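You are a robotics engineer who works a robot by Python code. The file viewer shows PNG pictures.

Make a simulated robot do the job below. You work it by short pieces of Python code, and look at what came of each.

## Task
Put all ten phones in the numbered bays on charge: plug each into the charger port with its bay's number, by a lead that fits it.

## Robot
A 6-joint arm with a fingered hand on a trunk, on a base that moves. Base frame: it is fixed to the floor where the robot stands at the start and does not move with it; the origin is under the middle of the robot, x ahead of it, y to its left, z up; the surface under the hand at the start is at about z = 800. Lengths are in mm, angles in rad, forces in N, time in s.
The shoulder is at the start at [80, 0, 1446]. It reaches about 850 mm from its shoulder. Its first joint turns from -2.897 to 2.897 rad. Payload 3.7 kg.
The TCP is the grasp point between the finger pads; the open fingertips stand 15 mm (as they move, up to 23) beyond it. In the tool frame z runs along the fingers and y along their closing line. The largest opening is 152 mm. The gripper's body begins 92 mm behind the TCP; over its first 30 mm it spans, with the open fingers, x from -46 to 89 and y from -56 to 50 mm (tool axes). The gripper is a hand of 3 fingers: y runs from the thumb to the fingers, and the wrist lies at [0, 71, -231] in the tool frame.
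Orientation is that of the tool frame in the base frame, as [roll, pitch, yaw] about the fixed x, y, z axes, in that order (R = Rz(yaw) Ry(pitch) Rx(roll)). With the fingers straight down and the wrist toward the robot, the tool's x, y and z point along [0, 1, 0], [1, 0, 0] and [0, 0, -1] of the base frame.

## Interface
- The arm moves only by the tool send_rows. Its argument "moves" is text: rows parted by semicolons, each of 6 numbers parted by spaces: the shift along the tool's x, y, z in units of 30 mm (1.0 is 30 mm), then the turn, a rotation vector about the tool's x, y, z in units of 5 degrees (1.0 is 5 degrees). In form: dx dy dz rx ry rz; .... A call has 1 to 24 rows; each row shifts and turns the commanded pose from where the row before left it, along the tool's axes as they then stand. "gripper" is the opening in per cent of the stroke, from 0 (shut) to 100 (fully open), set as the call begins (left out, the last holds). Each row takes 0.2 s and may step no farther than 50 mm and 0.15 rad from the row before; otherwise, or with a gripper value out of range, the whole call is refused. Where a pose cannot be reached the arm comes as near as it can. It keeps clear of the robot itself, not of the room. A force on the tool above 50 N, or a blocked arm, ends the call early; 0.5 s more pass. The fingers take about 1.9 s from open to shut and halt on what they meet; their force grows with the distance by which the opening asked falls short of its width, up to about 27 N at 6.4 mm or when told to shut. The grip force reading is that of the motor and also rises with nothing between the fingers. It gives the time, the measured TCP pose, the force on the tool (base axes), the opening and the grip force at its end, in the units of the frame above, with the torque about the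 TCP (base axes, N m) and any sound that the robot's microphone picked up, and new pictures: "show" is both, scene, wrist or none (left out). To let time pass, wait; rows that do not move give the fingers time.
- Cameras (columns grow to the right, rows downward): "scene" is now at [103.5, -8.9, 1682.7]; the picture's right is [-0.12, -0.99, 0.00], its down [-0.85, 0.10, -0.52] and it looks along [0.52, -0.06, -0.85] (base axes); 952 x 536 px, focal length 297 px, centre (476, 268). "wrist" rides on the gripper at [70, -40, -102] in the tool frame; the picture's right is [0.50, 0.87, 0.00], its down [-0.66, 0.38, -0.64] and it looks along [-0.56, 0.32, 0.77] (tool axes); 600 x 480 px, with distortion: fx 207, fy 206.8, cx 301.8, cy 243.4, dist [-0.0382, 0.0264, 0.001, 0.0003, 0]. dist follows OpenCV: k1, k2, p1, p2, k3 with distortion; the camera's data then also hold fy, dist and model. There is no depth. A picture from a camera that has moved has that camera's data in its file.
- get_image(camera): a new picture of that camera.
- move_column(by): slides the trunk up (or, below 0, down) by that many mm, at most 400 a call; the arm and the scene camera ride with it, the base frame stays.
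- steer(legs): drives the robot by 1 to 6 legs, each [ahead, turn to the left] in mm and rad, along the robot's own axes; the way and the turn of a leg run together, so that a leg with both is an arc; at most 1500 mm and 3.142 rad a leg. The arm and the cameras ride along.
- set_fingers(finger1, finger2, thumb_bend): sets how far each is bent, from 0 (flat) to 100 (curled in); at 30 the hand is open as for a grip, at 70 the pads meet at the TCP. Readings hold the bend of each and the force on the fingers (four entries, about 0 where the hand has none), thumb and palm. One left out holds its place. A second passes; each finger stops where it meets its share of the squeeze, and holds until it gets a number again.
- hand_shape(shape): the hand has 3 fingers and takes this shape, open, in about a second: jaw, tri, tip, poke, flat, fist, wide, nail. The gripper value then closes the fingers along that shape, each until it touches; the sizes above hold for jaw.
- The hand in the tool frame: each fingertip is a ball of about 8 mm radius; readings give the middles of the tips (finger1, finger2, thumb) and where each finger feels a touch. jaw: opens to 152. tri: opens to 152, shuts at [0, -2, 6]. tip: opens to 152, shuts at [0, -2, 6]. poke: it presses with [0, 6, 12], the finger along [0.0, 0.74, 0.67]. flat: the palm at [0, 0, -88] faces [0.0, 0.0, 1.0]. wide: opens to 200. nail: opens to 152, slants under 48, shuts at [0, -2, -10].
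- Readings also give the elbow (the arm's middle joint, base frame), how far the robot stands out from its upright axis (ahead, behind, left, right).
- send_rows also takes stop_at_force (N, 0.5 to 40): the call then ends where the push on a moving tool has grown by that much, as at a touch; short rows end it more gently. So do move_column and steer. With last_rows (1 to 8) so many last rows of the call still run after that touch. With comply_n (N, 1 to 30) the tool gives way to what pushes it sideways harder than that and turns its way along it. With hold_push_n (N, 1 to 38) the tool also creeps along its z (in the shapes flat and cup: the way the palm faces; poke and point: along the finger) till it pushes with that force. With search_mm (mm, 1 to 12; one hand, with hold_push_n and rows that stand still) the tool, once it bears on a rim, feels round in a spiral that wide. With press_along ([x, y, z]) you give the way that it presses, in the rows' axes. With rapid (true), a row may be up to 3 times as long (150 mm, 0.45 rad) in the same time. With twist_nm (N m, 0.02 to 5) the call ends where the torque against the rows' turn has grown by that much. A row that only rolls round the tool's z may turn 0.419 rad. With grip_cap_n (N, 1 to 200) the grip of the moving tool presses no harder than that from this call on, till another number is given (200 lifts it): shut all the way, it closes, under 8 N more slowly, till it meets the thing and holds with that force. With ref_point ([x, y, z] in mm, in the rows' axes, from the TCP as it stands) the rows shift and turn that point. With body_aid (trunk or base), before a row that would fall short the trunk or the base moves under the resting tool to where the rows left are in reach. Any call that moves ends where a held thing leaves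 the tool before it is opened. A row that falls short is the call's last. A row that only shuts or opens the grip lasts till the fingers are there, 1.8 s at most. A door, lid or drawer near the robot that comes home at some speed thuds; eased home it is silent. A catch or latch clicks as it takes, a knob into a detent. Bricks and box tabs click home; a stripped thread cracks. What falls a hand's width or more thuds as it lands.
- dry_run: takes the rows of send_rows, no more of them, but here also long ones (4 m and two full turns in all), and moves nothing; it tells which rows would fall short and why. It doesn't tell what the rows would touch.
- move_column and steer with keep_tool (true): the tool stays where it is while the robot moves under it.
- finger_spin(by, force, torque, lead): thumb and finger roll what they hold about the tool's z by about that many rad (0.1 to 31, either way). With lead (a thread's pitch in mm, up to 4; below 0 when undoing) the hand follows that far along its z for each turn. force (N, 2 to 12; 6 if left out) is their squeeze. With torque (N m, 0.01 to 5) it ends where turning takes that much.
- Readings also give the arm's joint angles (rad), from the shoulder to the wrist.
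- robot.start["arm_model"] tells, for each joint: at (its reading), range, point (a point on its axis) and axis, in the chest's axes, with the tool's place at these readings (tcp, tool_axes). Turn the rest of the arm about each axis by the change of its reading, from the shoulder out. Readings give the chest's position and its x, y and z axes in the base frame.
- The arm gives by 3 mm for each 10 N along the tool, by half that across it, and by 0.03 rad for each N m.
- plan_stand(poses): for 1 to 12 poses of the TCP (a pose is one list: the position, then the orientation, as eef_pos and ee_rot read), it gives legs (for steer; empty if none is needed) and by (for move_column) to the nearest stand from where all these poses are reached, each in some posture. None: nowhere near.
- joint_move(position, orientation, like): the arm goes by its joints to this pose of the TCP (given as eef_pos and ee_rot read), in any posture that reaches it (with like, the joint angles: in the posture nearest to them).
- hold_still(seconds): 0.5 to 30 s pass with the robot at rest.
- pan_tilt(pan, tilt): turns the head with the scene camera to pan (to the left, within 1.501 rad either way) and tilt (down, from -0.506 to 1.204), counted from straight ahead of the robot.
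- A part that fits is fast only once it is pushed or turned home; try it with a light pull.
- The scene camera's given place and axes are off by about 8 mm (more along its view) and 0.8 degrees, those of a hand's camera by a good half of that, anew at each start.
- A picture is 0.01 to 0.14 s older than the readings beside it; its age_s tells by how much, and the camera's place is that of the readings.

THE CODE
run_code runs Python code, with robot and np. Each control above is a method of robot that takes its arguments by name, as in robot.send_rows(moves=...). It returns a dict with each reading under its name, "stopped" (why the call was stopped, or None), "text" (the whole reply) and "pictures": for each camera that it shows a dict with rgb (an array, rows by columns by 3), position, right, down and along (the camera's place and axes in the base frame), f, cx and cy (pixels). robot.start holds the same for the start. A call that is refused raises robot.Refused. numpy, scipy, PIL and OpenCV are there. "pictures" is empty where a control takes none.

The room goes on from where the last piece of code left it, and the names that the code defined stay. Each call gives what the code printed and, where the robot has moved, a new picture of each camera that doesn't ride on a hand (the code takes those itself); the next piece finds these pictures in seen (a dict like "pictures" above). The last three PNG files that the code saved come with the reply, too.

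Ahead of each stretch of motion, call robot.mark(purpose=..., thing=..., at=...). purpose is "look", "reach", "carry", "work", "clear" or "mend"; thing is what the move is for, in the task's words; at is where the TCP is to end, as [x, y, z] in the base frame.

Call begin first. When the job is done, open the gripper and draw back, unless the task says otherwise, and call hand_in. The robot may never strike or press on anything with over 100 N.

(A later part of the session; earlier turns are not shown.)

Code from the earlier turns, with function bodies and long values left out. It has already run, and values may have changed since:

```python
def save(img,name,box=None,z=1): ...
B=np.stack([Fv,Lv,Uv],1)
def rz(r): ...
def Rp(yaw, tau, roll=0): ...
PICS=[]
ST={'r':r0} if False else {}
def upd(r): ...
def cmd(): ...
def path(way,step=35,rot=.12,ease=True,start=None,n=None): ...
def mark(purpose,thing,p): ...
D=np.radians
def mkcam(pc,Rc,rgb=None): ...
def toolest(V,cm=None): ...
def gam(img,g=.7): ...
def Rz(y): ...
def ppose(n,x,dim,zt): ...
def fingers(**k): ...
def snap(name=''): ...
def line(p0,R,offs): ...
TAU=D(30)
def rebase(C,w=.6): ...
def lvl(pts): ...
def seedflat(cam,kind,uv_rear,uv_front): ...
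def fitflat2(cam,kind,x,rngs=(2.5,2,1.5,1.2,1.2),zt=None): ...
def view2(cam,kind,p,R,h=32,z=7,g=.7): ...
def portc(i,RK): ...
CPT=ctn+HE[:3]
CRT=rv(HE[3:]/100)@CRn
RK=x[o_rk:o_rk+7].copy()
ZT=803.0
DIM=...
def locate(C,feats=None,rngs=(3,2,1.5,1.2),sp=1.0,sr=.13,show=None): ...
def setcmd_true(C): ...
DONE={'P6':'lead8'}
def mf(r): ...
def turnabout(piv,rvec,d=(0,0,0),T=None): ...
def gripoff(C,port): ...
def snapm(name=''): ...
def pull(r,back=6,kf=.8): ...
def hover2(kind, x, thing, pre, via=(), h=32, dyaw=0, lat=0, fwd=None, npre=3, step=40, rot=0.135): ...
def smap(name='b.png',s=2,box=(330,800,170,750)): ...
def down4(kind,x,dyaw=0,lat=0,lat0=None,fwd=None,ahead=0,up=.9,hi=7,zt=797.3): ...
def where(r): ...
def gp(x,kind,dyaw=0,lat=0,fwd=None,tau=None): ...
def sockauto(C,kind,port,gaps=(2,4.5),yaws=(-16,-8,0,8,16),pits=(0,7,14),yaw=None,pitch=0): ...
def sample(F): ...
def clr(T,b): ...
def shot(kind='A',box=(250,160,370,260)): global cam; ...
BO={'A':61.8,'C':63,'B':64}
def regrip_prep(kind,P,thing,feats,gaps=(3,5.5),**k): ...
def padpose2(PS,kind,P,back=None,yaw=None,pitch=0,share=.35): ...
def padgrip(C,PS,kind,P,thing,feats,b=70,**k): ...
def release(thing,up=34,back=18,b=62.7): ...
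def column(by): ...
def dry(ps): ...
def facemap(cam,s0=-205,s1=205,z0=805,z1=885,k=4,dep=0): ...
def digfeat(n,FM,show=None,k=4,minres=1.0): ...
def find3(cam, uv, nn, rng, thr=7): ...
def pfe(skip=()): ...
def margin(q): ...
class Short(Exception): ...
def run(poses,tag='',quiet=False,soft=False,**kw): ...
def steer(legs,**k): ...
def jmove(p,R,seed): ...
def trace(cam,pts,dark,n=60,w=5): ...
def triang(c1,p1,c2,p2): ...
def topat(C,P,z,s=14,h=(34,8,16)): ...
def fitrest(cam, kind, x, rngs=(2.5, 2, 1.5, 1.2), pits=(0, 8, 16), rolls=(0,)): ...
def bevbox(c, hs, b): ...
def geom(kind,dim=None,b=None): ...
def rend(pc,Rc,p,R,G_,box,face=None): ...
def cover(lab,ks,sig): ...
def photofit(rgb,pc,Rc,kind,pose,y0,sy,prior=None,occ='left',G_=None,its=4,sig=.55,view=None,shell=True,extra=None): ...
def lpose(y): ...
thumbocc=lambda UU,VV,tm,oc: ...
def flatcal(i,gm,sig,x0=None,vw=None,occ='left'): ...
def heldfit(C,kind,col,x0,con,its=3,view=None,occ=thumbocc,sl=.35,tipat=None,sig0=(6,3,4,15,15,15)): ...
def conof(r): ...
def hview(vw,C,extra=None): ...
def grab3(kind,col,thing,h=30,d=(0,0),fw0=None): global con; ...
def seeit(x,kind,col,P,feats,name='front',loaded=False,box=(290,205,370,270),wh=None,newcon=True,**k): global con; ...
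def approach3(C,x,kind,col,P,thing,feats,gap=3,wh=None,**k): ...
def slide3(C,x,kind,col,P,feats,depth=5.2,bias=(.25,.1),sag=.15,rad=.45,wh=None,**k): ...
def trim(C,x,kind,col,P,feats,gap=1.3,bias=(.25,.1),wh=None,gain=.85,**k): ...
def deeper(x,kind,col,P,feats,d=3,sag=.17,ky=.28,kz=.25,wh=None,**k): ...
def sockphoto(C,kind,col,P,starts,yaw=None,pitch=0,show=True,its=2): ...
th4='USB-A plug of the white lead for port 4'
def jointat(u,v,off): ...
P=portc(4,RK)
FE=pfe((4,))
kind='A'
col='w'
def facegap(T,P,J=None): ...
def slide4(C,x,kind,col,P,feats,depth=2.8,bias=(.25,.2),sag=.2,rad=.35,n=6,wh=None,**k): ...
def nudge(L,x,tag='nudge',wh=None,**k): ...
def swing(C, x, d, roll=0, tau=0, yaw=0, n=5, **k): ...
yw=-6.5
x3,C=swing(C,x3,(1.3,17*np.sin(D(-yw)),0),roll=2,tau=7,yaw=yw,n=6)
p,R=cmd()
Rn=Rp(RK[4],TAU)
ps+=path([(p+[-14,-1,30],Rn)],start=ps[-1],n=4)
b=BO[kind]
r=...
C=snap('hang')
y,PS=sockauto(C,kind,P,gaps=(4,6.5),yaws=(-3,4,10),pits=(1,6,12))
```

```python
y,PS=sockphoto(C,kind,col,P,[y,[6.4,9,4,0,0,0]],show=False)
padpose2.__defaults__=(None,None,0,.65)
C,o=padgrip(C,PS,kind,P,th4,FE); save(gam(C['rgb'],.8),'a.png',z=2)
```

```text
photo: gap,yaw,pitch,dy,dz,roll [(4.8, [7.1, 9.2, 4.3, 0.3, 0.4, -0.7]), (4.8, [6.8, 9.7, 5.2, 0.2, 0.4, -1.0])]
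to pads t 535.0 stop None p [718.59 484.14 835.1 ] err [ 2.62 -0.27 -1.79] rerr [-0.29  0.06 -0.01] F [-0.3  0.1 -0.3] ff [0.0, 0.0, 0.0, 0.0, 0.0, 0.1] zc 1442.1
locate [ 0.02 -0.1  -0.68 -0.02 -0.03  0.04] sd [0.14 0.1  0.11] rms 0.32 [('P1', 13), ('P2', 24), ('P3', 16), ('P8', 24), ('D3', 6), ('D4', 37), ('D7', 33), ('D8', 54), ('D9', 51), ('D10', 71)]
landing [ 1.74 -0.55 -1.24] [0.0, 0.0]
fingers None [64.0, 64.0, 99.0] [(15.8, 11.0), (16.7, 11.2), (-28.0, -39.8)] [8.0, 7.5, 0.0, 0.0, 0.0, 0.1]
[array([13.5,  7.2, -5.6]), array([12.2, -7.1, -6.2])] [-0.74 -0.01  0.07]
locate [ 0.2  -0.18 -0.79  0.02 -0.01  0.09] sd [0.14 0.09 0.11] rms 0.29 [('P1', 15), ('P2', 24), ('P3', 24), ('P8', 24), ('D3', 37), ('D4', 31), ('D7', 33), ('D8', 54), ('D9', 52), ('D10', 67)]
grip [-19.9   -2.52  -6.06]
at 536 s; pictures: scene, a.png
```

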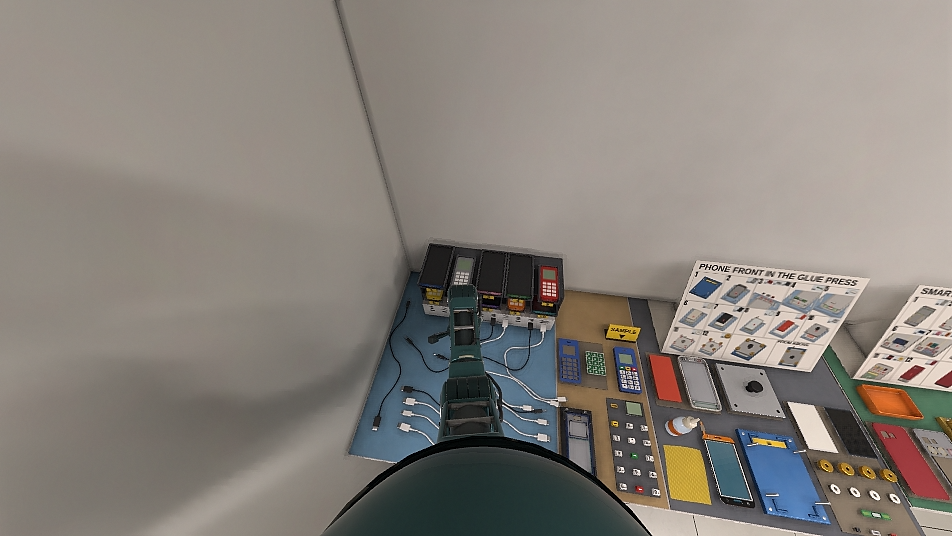

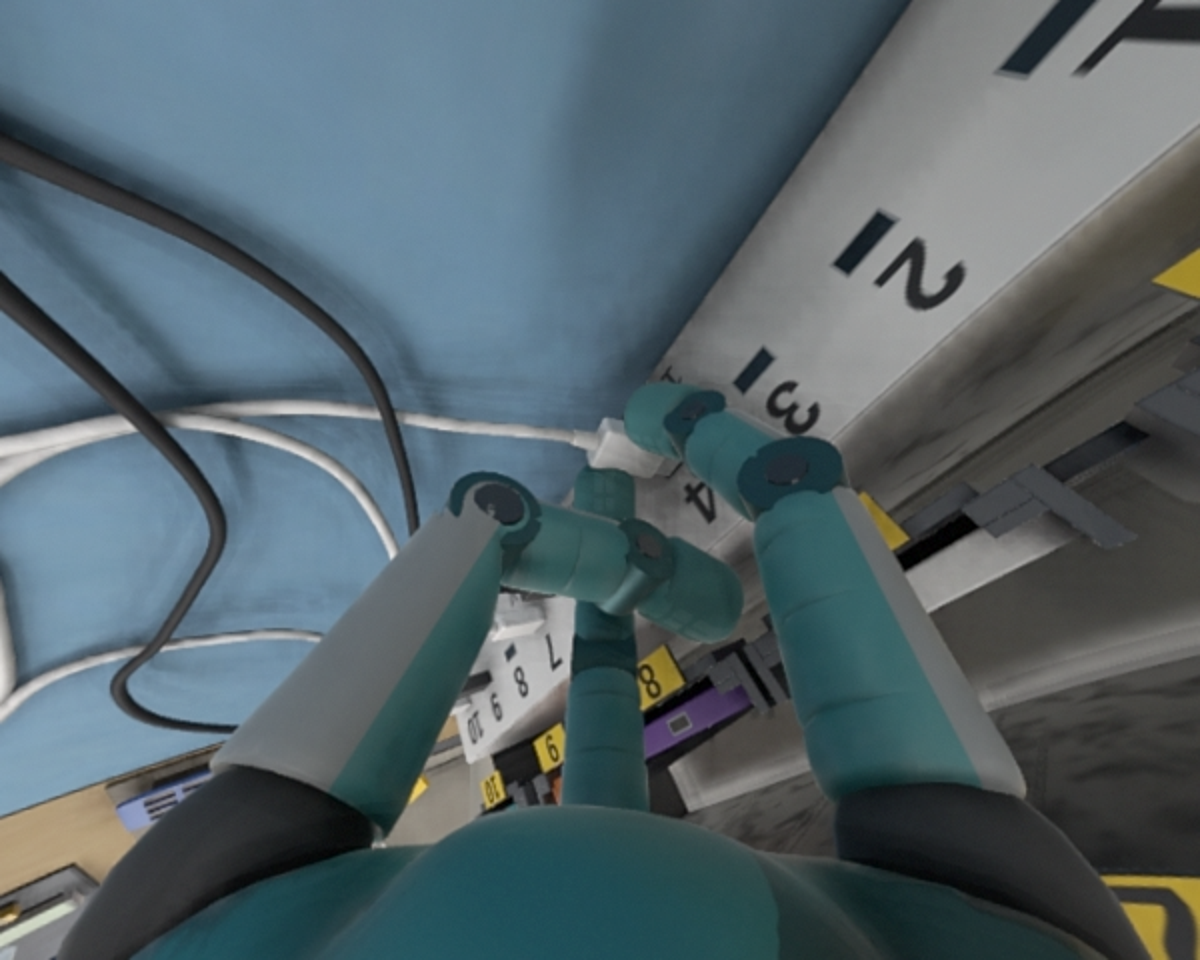

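```python
y,PS=sockphoto(C,kind,col,P,[[7,8,8,0,0,0],[7,5,14,0,0,0],[7.5,8,18,0,0,0]]); print(PS[1].T@(C['T'][0]+C['T'][1]@np.mean(C['r']['touch'][:2],0)-PS[0]))
for c in PICS:
    if c['name']=='pads' and c['r'].get('touch') and c['r']['touch'][0] and c['r']['touch'][1] and 'T' in c:
        b_=c['T'][0][1]; i=int(round(5.5-(b_-RK[1])/RK[3])); print(c['r']['t'],i,gripoff(c,portc(i,RK)))
```

```text
photo: gap,yaw,pitch,dy,dz,roll [(6.7, [7.3, 7.3, 19.9, 0.2, 0.2, -2.1]), (6.8, [7.1, 7.0, 18.9, 0.1, -0.1, -2.4]), (9.1, [4.9, 10.3, 13.9, 0.2, -0.3, 17.6])]
[-13.77  -0.2    0.94]
154.5 10 [-20.46   2.66  -0.82]
187.6 8 [-21.79   2.78  -2.87]
261.3 7 [-22.07   8.13  -2.08]
301.8 7 [-19.14  -0.64  -2.06]
367.0 10 [-17.59  -1.77  -3.72]
407.1 9 [-21.36  -4.3   -8.18]
444.6 9 [-22.01  -0.67  -3.18]
536.1 4 [-19.9   -2.52  -6.06]
at 536 s; pictures: a.png
```

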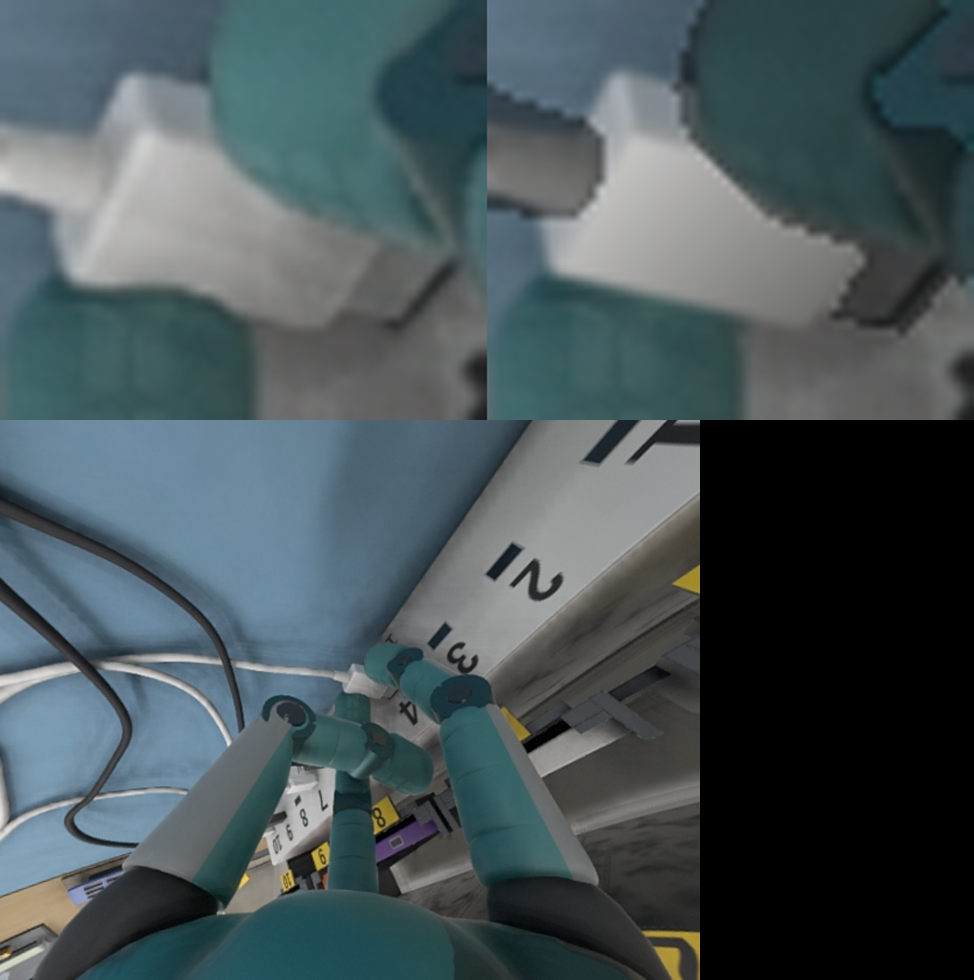

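```python
def swing2(C,d,roll=0,tau=0,yaw=0,n=5,starts=([6.5,2,2,0,0,0],),hold=2,P_=None,**k):
    P_=P if P_ is None else P_
    setcmd_true(C); p,R=cmd(); Rw=Rz(k.get('yaw_') or RK[4]); pv=p+R@np.mean(C['r']['touch'][:2],0)
    ps=[turnabout(pv,Rw@np.radians([roll,-tau,yaw])*s,Rw@np.array(d,float)*s) for s in np.linspace(0,1,n+1)[1:]]
    r=run(ps+[ps[-1]]*hold,'swing'); where(r); print(r.get('heard'),lvl(r['touch']))
    C=snapm('pads'); locate(C,FE); o=gripoff(C,P_); print('grip',o); y,PS=sockphoto(C,kind,col,P_,list(starts)); return C,o,y
C,o,y=swing2(C,(.6,2.5,6.3),tau=-5,yaw=-5,n=6,starts=([6.5,2,2,0,0,0],[7.5,4,8,0,0,0]))
```

```text
swing t 538.0 stop None p [717.94 487.55 844.7 ] err [0.79 0.   1.39] rerr [ 0.1   0.38 -0.2 ] F [-2.58 -1.04 -1.4 ] ff [7.5, 8.6, 0.0, 0.0, 0.0, 0.0] zc 1442.1
F [-2.76 -0.36 -0.81] T [-0.02  0.08 -0.02] acts at y,z [ -7. -30.]
None [array([12.4,  7.9, -5.8]), array([12.5, -7.9, -5.1])]
locate [-0.18 -0.34 -0.16  0.09 -0.04  0.14] sd [0.14 0.09 0.14] rms 0.38 [('P1', 7), ('P2', 24), ('P3', 24), ('P8', 24), ('D3', 37), ('D4', 32), ('D7', 33), ('D8', 52), ('D9', 41), ('D10', 50)]
grip [-20.01  -0.06   1.02]
photo: gap,yaw,pitch,dy,dz,roll [(6.5, [7.5, 0.3, -1.0, 0.9, -0.1, 0.0]), (7.0, [7.4, -0.2, 0.0, 0.6, -0.0, 2.8])]
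at 539 s; pictures: scene, a.png
```

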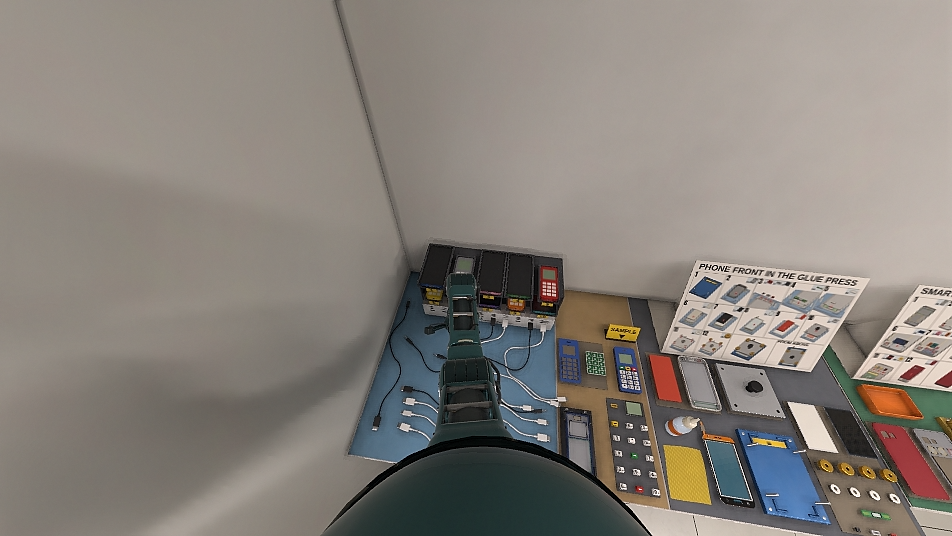

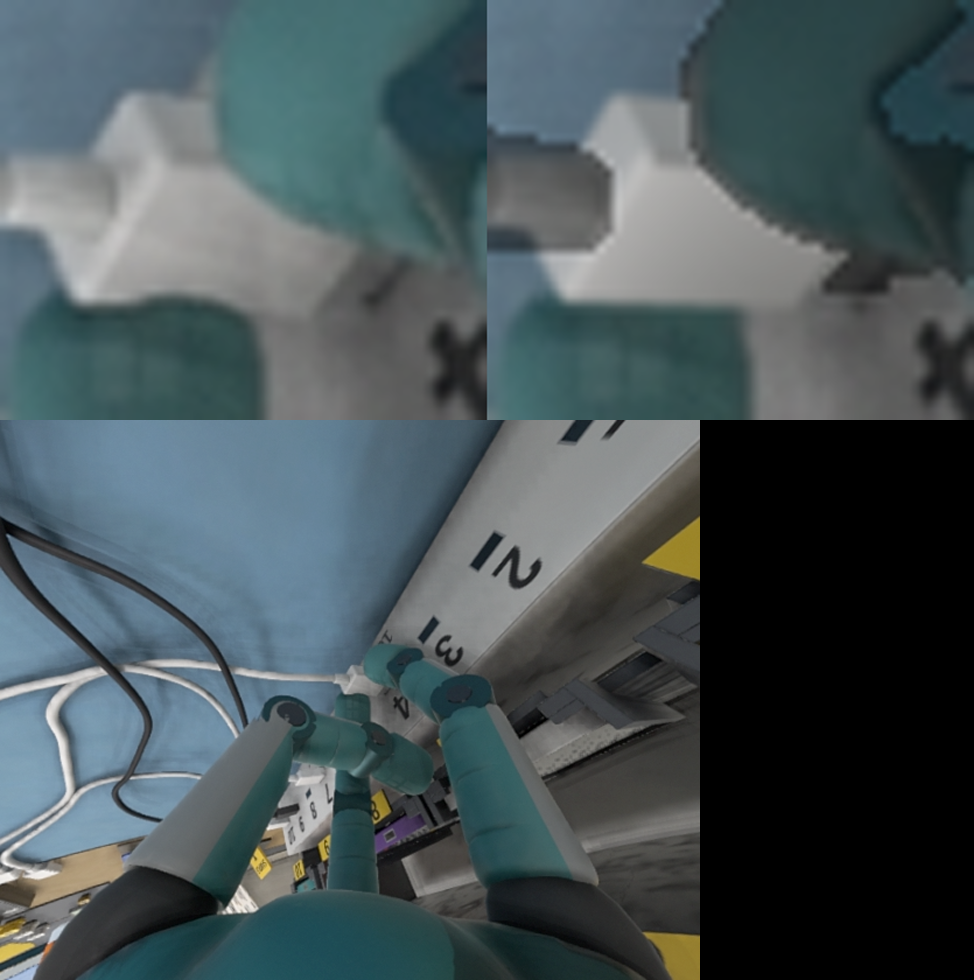

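```python
mark('work',th4,cmd()[0]+[7,0,0])
C,o,y=swing2(C,(6.5,-.2,.6),tau=4,yaw=1.5,n=4,starts=([6.5,0,0,0,0,0],[4,0,0,0,0,0]))
```

```text
swing t 540.1 stop None p [719.82 487.36 844.6 ] err [-3.09  0.41  1.16] rerr [-0.09  0.32 -0.14] F [-7.18 -1.28 -0.1 ] ff [8.9, 10.1, 0.1, 0.1, 0.0, 0.1] zc 1442.0
F [-7.18 -1.18  0.48] T [-0.03  0.07 -0.04] acts at y,z [ -6. -10.]
None [array([11.4,  8.1, -5.2]), array([12.2, -8.1, -4.4])]
locate [-1.08 -0.24 -0.4   0.06 -0.03  0.05] sd [0.14 0.09 0.12] rms 0.36 [('P1', 7), ('P2', 24), ('P3', 24), ('P8', 24), ('D3', 37), ('D4', 33), ('D7', 33), ('D8', 54), ('D9', 51), ('D10', 72)]
grip [-17.91  -0.22   2.85]
photo: gap,yaw,pitch,dy,dz,roll [(6.5, [6.7, 0.5, -5.4, 0.7, -0.2, -0.2]), (6.7, [6.3, 1.0, -4.8, 0.6, -0.2, -0.4])]
at 540 s; pictures: scene, a.png
```

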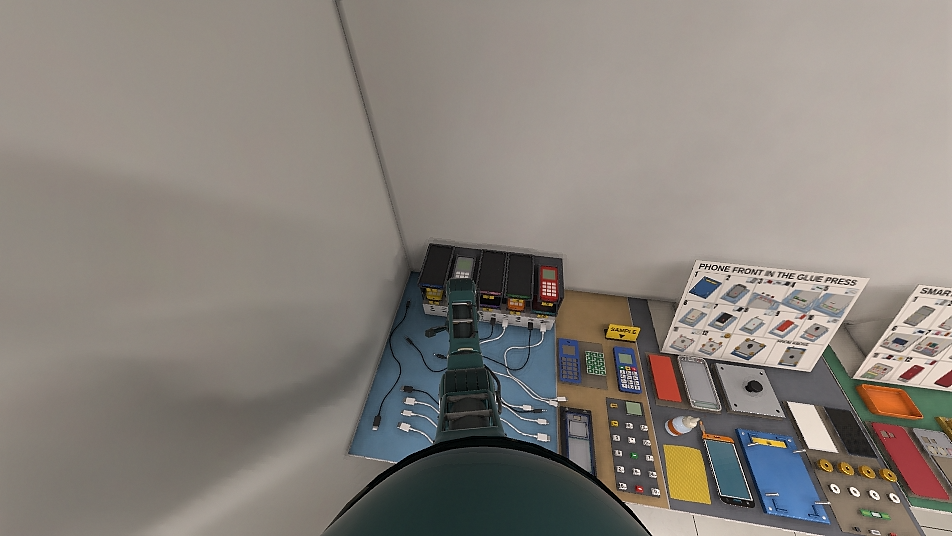

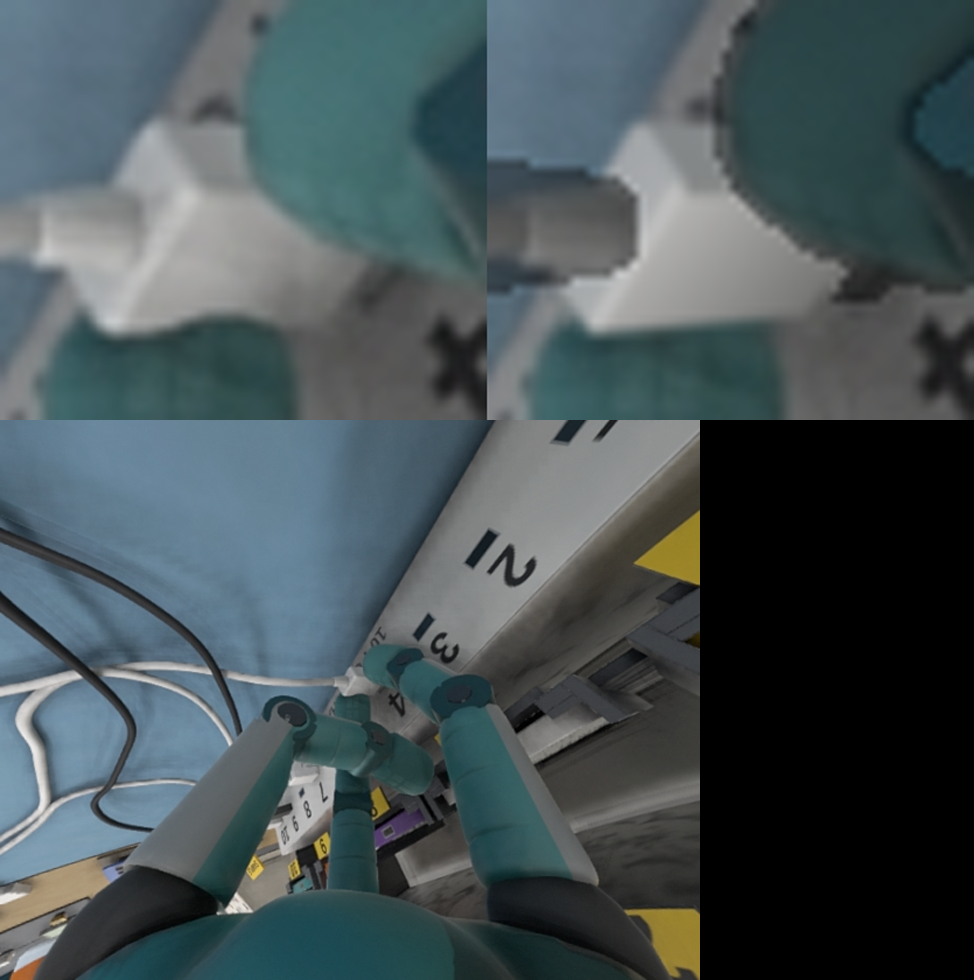

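```python
C,o,y=swing2(C,(4,-.4,-1.7),n=4,starts=([6,0,-2,0,0,0],[3.5,0,0,0,0,0]))
```

```text
swing t 541.4 stop None p [721.82 487.83 841.5 ] err [-1.32  1.25 -0.83] rerr [-0.02  0.14  0.1 ] F [-10.93  -0.9    1.3 ] ff [10.8, 10.7, 0.0, 0.1, 0.0, 0.0] zc 1442.2
F [-10.91  -0.53   1.32] T [ 0.02  0.04 -0.04] acts at y,z [-4. -3.]
None [array([12.2,  7.4, -5.2]), array([11.6, -7.5, -4.9])]
locate [-0.73 -0.76 -1.25  0.07 -0.02  0.07] sd [0.13 0.09 0.12] rms 0.32 [('P1', 7), ('P2', 24), ('P3', 24), ('P8', 24), ('D3', 37), ('D4', 34), ('D7', 33), ('D8', 54), ('D9', 48), ('D10', 65)]
grip [-16.64  -0.48  -0.49]
photo: gap,yaw,pitch,dy,dz,roll [(6.5, [5.1, 2.5, 4.5, 0.7, 0.0, -0.2]), (6.8, [4.9, 3.0, 4.7, 0.9, -0.1, -0.5])]
at 541 s; pictures: scene, a.png
```

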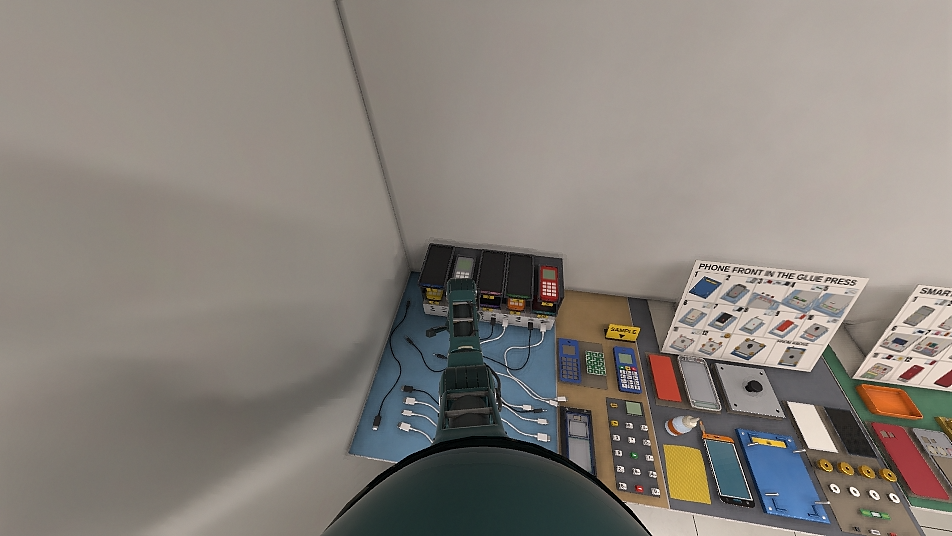

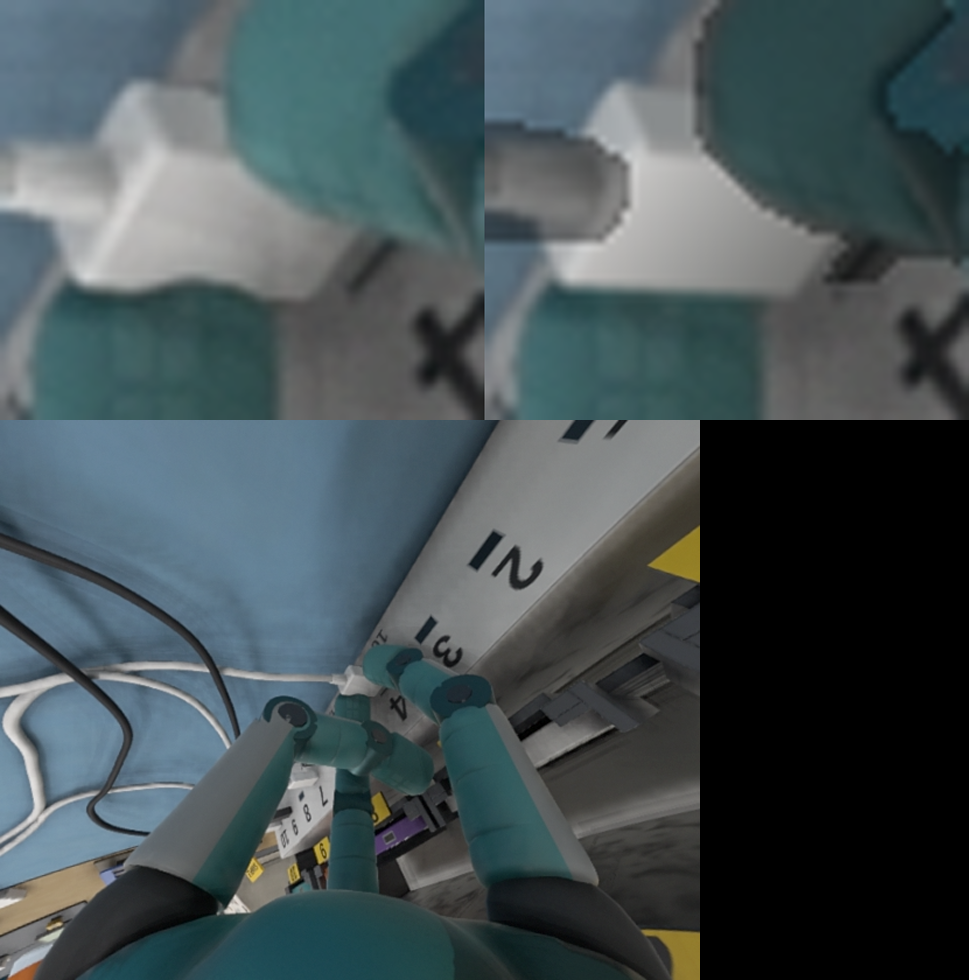

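```python
setcmd_true(C); p,R=cmd(); Rw=Rz(RK[4])
r=run(line(p,R,[Rw@[d,.03*d,min(.9,.45*d)+.1*d] for d in (2,4,6,8,10,11.5)]),'push',stop_at_force=9); print('heard',r.get('heard'),mf(r),lvl(r['touch']))
C=snapm('pads'); locate(C,FE); print(gripoff(C,P)); y,PS=sockphoto(C,kind,col,P,[[.5,0,0,0,0,0],[3,0,2,0,0,0]])
```

```text
{'heard': 'snap'}
push t 543.0 stop None p [728.34 487.6  842.3 ] err [-3.51  0.59 -0.71] rerr [-0.05  0.47  0.13] F [-16.32   1.62   1.3 ] ff [14.1, 12.8, 0.0, 0.1, 0.1, 0.0] zc 1442.4
heard snap [-16.32   1.62   1.3 ] [array([11.3,  6.5, -4.3]), array([11.5, -8.7, -4.8])]
locate [ 0.03 -0.26  0.44  0.12 -0.05  0.05] sd [0.18 0.12 0.15] rms 0.38 [('P2', 24), ('P3', 24), ('P8', 24), ('D3', 35), ('D4', 37), ('D6', 29), ('D7', 33), ('D8', 51), ('D9', 43), ('D10', 57)]
[-9.77 -0.89  1.41]
photo: gap,yaw,pitch,dy,dz,roll [(7.7, [0.5, 1.6, -2.5, 0.8, -0.2, -1.1]), (8.0, [3.9, -2.7, -7.9, 0.7, -0.7, 1.6])]
at 543 s; pictures: scene, a.png
```

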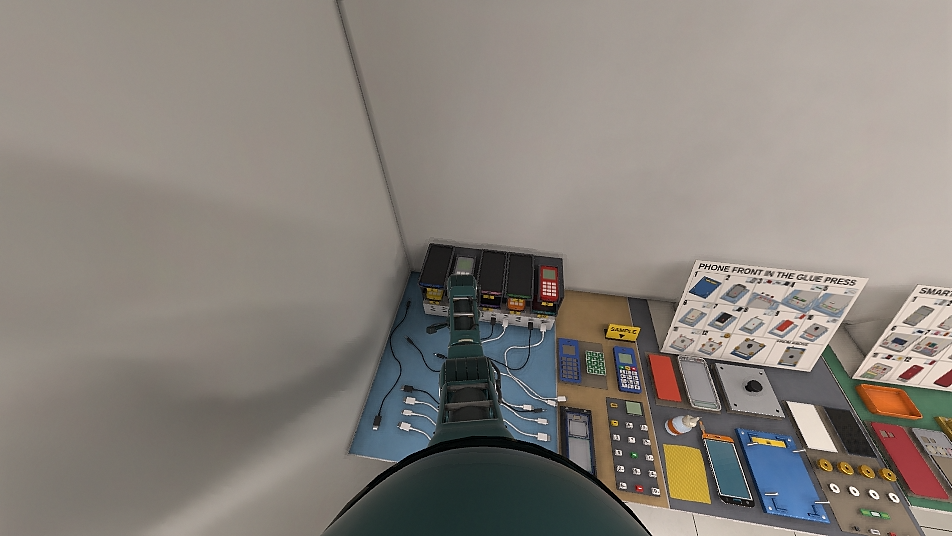

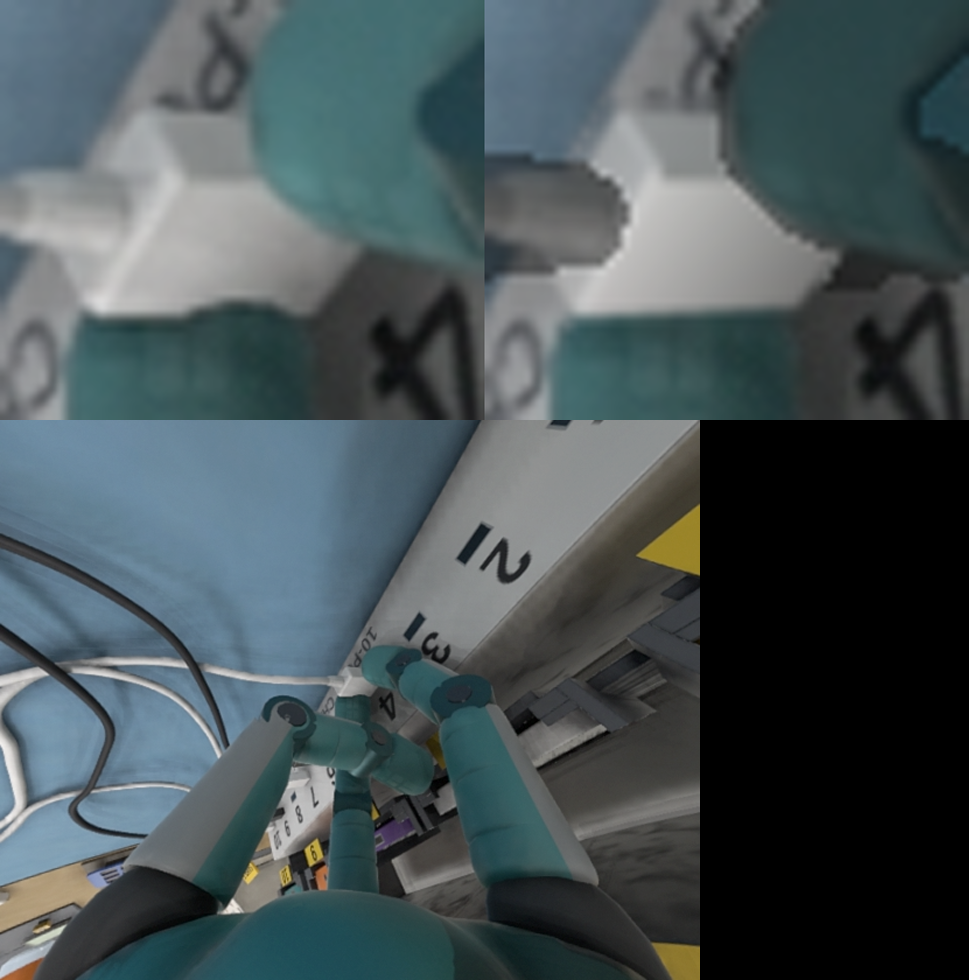

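```python
r=pull(ST['r'],5,kf=.72); C=snapm('pulled'); locate(C,FE); print(gripoff(C,P))
pre=release(th4); DONE['P4']='lead6'
S=smap()
```

```text
pull t 544.0 stop None p [726.41 488.21 841.8 ] err [11.3   0.22  0.58] rerr [-0.01 -0.63 -0.21] F [ 2.24 -1.35  0.4 ] ff [5.7, 7.5, 0.0, 0.0, 0.0, 0.1] zc 1443.3
pull force [ 1.99 -1.5   0.26] None
locate [-0.55 -0.54  0.26  0.11 -0.02  0.19] sd [0.13 0.09 0.12] rms 0.39 [('P1', 5), ('P2', 24), ('P3', 24), ('P8', 24), ('D3', 37), ('D4', 37), ('D6', 15), ('D7', 33), ('D8', 52), ('D9', 46), ('D10', 59)]
[-11.47  -0.4    0.6 ]
fingers None [62.0, 62.0, 100.0] [(22.6, 7.3), (22.4, 7.8), (-28.0, -39.8)] [0.0, 0.1, 0.0, 0.0, 0.0, 0.0]
at 545 s; pictures: scene, b.png
```

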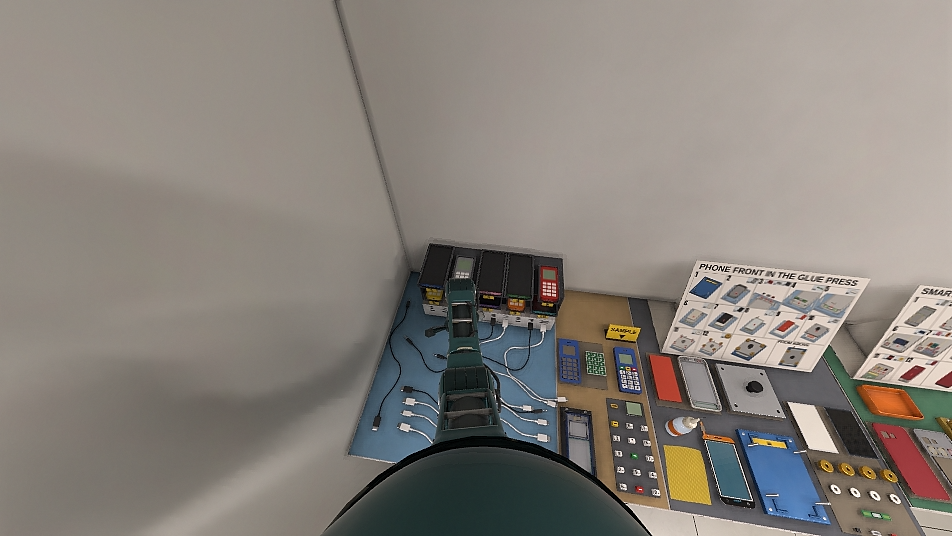

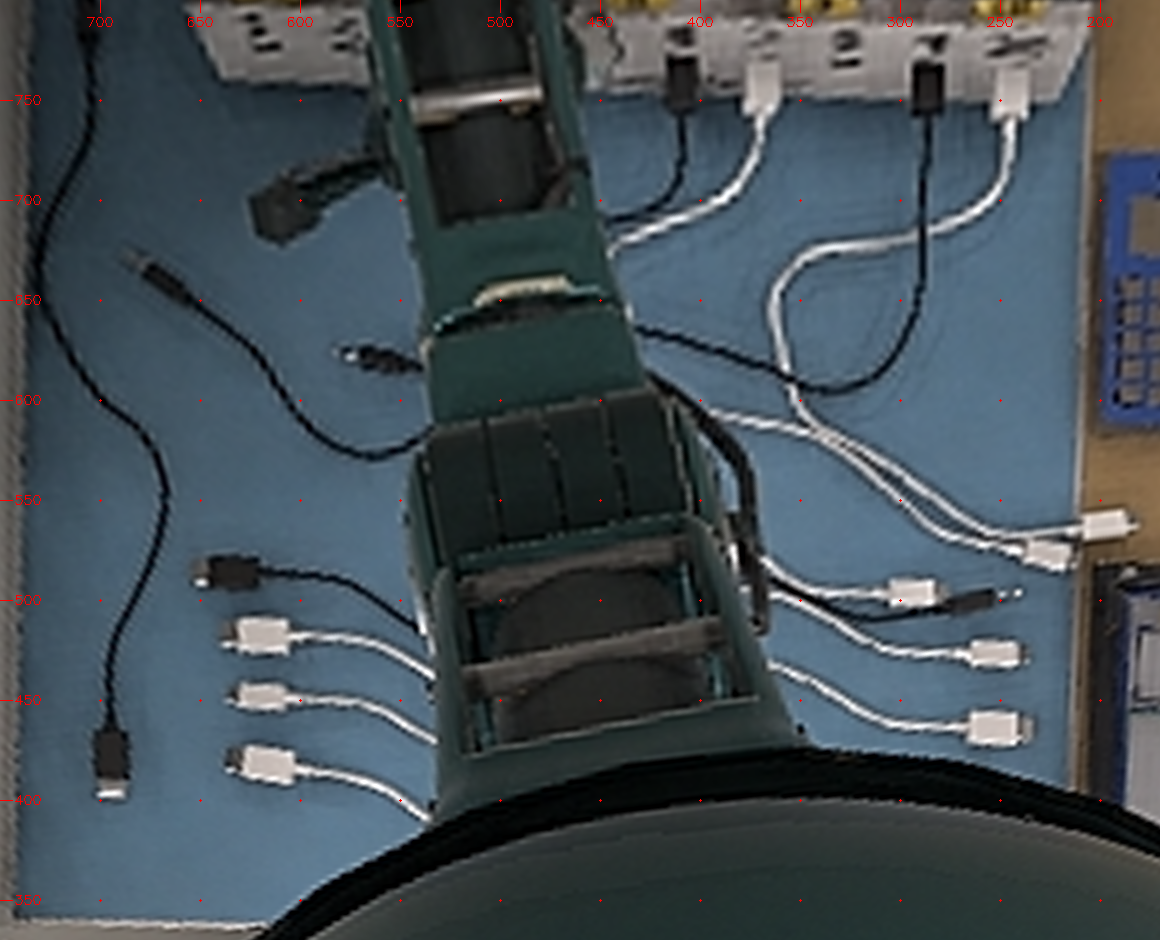

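```python
th5='USB-A plug of the black lead for port 5'
x4=np.array([510,640,D(90)])
x4=hover2('A',x4,th5,pre,via=[((640,540,885),35)],fwd=18)
```

```text
hover rows 16 (np.float64(0.116), np.float64(0.0))
hover t 549.2 stop None p [518.42 624.31 824.  ] err [ 8.42  2.31 -3.6 ] rerr [-0.33 -0.75  0.12] F [ 0.08 -0.06  0.2 ] ff [0.0, 0.0, 0.0, 0.0, 0.0, 0.0] zc 1441.5
fingers None [69.0, 69.0, 95.0] [(20.9, -10.3), (20.8, -10.0), (-25.3, -35.4)] [0.0, 0.0, 0.1, 0.0, 0.1, 0.0]
plug [506.9  634.56] 88.6 shift [-3.1  -5.44] 0.59 161 164
at 550 s; pictures: scene, a.png
```

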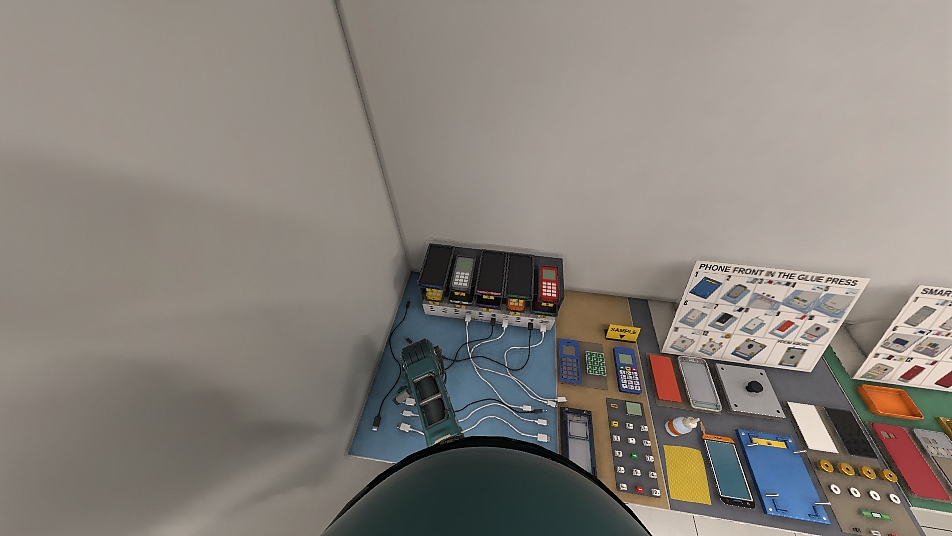

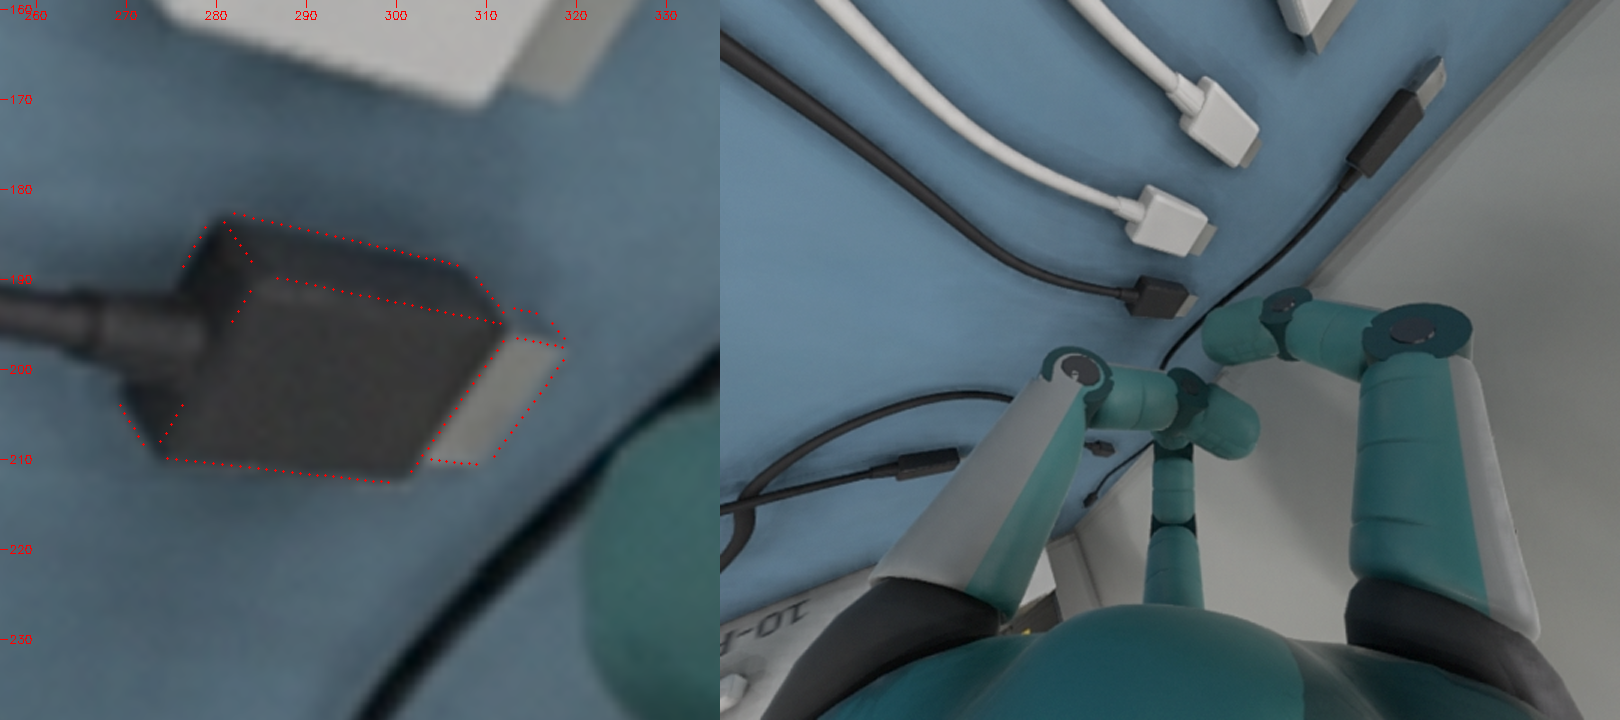

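```python
C=PICS[-1]; rebase(C,1); cam=mkcam(cmd()[0]+cmd()[1]@CPT,cmd()[1]@CRT,C['rgb']); C['cam']=cam
def refit(cam,kind,uvr,uvf):
    y=seedflat(cam,kind,uvr,uvf)
    b=min((fitflat2(cam,kind,y+[dx,dy,0]) for dx in(-1.5,0,1.5) for dy in (-1.5,0,1.5)),key=lambda t:(t[1]+.3)*t[3]/t[2]); print(kind,b[0][:2].round(1),np.degrees(b[0][2]).round(1),b[1:]); return b[0]
x4=refit(cam,'A',(278,200),(306,203)); x3_=refit(cam,'A',((1152-720)/1.5,218/1.5),((1196-720)/1.5,238/1.5)); c2_=refit(cam,'C',((1205-720)/1.5,108/1.5),((1248-720)/1.5,146/1.5))
print(cmd()[0])
```

```text
A [510.3 633.6] 88.6 (0.94, 158, 164)
A [480.7 619.3] 89.0 (0.95, 160, 166)
C [451.5 618.7] 88.4 (0.62, 99, 99)
[518.85 624.03 824.43]
at 550 s; pictures: none, as the robot has not moved
```

```python
J1o=np.array([37.95,21.91,-20.13]); TIPo=np.array([18.5,10.7,-10.2])
def boxdist(Q,kind,x):
    L,W,H,l,w,h=DIM[kind]; p,R=ppose(0,x,DIM[kind],ZT); q=(Q-p)@R; out=[]
    for c,hs in (([-L/2,0,0],[L/2,W/2,H/2]),([l/2,0,0],[l/2,w/2,h/2]),([-L-5,0,0],[5,2.9,2.9])):
        b=.6; out.append(np.linalg.norm(np.maximum(abs(q-c)-(np.array(hs)-b),0),axis=1).min()-b)
    return min(out)
def fclear(G,objs,tip=TIPo,J=J1o,dz=2.):
    res=[]
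    for sg in (1,-1):
        Q=np.array([G[0]+[0,0,dz]+G[1]@((tip+(J-tip)*s)*[sg,1,1]) for s in np.linspace(0,1,15)])
        res.append([round(float(boxdist(Q,k,x)-8),1) for k,x in objs])
    return res
G=gp(x4,'A',0,0,18); print(G[0]+[0,0,2]+G[1]@TIPo)
for dy in (0,-10,-20):
    for lat in (0,-2):
        for fw_ in (18,15,10,4):
            print(dy,lat,fw_,fclear(gp(x4,'A',D(dy),lat,fw_),[('A',x4),('A',x3_)]))
```

```text
[491.45 619.23 812.04]
0 0 18 [[3.0, -4.2], [3.0, 32.0]]
0 0 15 [[3.0, -2.8], [3.0, 32.2]]
0 0 10 [[3.0, -2.1], [3.0, 32.9]]
0 0 4 [[3.0, 0.4], [3.0, 34.4]]
0 -2 18 [[1.0, -3.0], [4.9, 34.0]]
0 -2 15 [[1.0, -1.8], [4.9, 34.1]]
0 -2 10 [[1.0, -0.9], [4.9, 34.9]]
0 -2 4 [[1.0, 1.4], [4.9, 36.3]]
-10 0 18 [[3.3, -2.8], [2.0, 31.0]]
-10 0 15 [[3.3, -2.4], [2.0, 31.0]]
-10 0 10 [[3.3, -1.4], [2.0, 31.4]]
-10 0 4 [[3.7, 2.7], [2.0, 32.7]]
-10 -2 18 [[1.4, -1.6], [4.0, 33.0]]
-10 -2 15 [[1.4, -1.1], [4.0, 33.0]]
-10 -2 10 [[1.4, -0.1], [4.0, 33.4]]
-10 -2 4 [[1.8, 3.7], [4.0, 34.6]]
-20 0 18 [[3.1, -2.2], [0.6, 29.5]]
-20 0 15 [[3.1, -1.9], [0.6, 29.5]]
-20 0 10 [[3.2, 0.7], [0.6, 29.7]]
-20 0 4 [[4.7, 5.6], [0.6, 30.5]]
-20 -2 18 [[1.2, -0.9], [2.5, 31.5]]
-20 -2 15 [[1.2, -0.5], [2.5, 31.5]]
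-20 -2 10 [[1.2, 1.9], [2.5, 31.7]]
-20 -2 4 [[3.1, 6.4], [2.5, 32.5]]
at 550 s; pictures: none, as the robot has not moved
```

```python
kind='A'; col='k'
ok=down4('A',x4,D(-4),-1,-2,18,ahead=12,up=1.6)
if ok: x=grab3('A','k',th5,h=38,fw0=17.5)
```

```text
{'a touch in row 3; it went on from row 7': ''}
touch t 553.8 stop None p [511.04 615.1  800.2 ] err [ 0.66 -0.52  5.1 ] rerr [ 0.01 -0.   -0.13] F [ 0.6  -0.21  0.3 ] ff [0.1, 0.0, 0.0, 0.1, 0.0, 0.0] zc 1441.5
z 800.4 ok False []
at 554 s; pictures: scene, b.png
```

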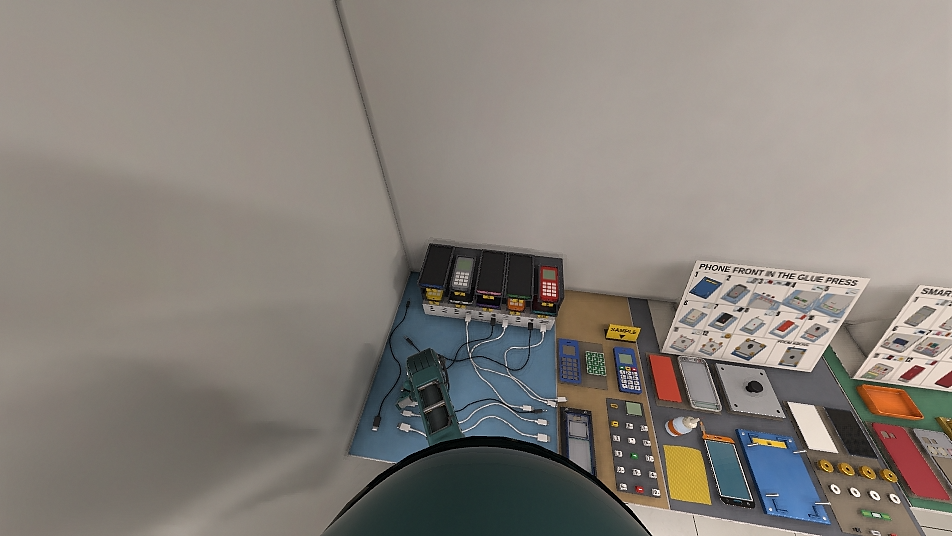

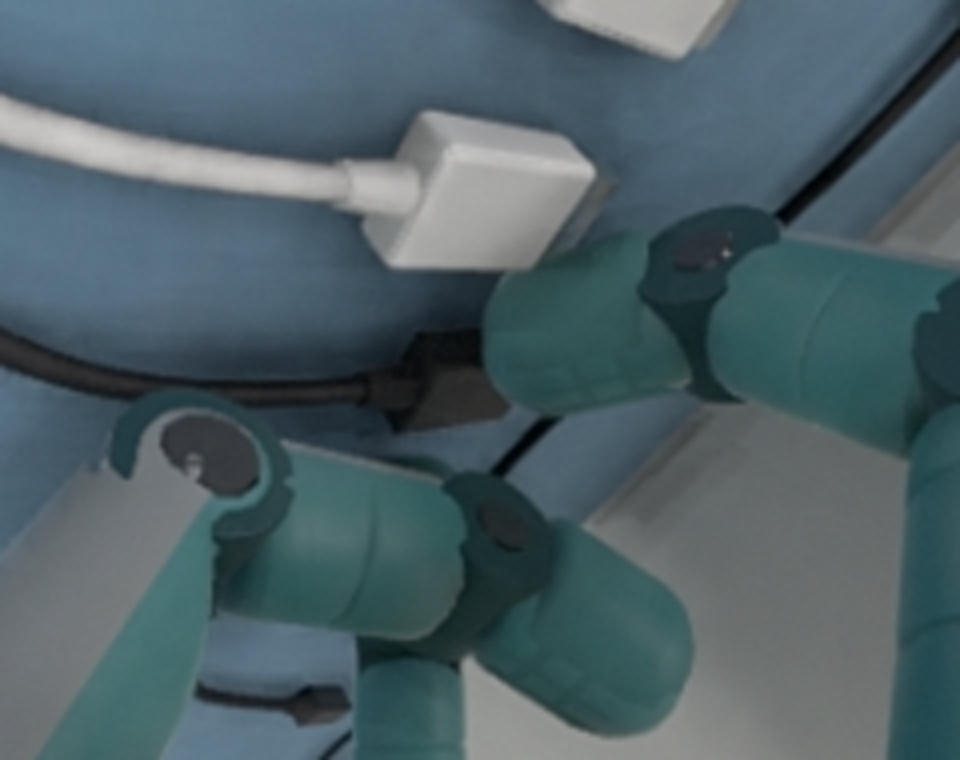

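```python
C=PICS[-1]; T=toolest(C); ST['cmd']=(B@T[0],ST['cmd'][1]); cam=mkcam(T[0]+T[1]@CPT,T[1]@CRT,C['rgb'])
y3=refit(cam,'A',(200+420/4,140+208/4),(200+562/4,140+222/4)); y4=fitflat2(cam,'A',x4); print(y4)
print(T[0],fclear(T,[('A',x4),('A',y3)],dz=0),fclear(T,[('A',x4),('A',y3)],dz=-2.8))
save(np.hstack([view2(cam,'A',*ppose(0,y3,DIM['A'],ZT),h=45,z=8),view2(cam,'A',*ppose(0,x4,DIM['A'],ZT),h=45,z=8)]),'a.png')
```

```text
A [477.5 616. ] 88.8 (1.1, 141, 161)
(array([508.71, 635.13,   1.63]), 0.93, 67, 162)
[511.53 615.28 800.41] [[2.2, 2.6], [5.6, 37.3]] [[1.1, 0.9], [4.8, 37.0]]
at 554 s; pictures: a.png
```

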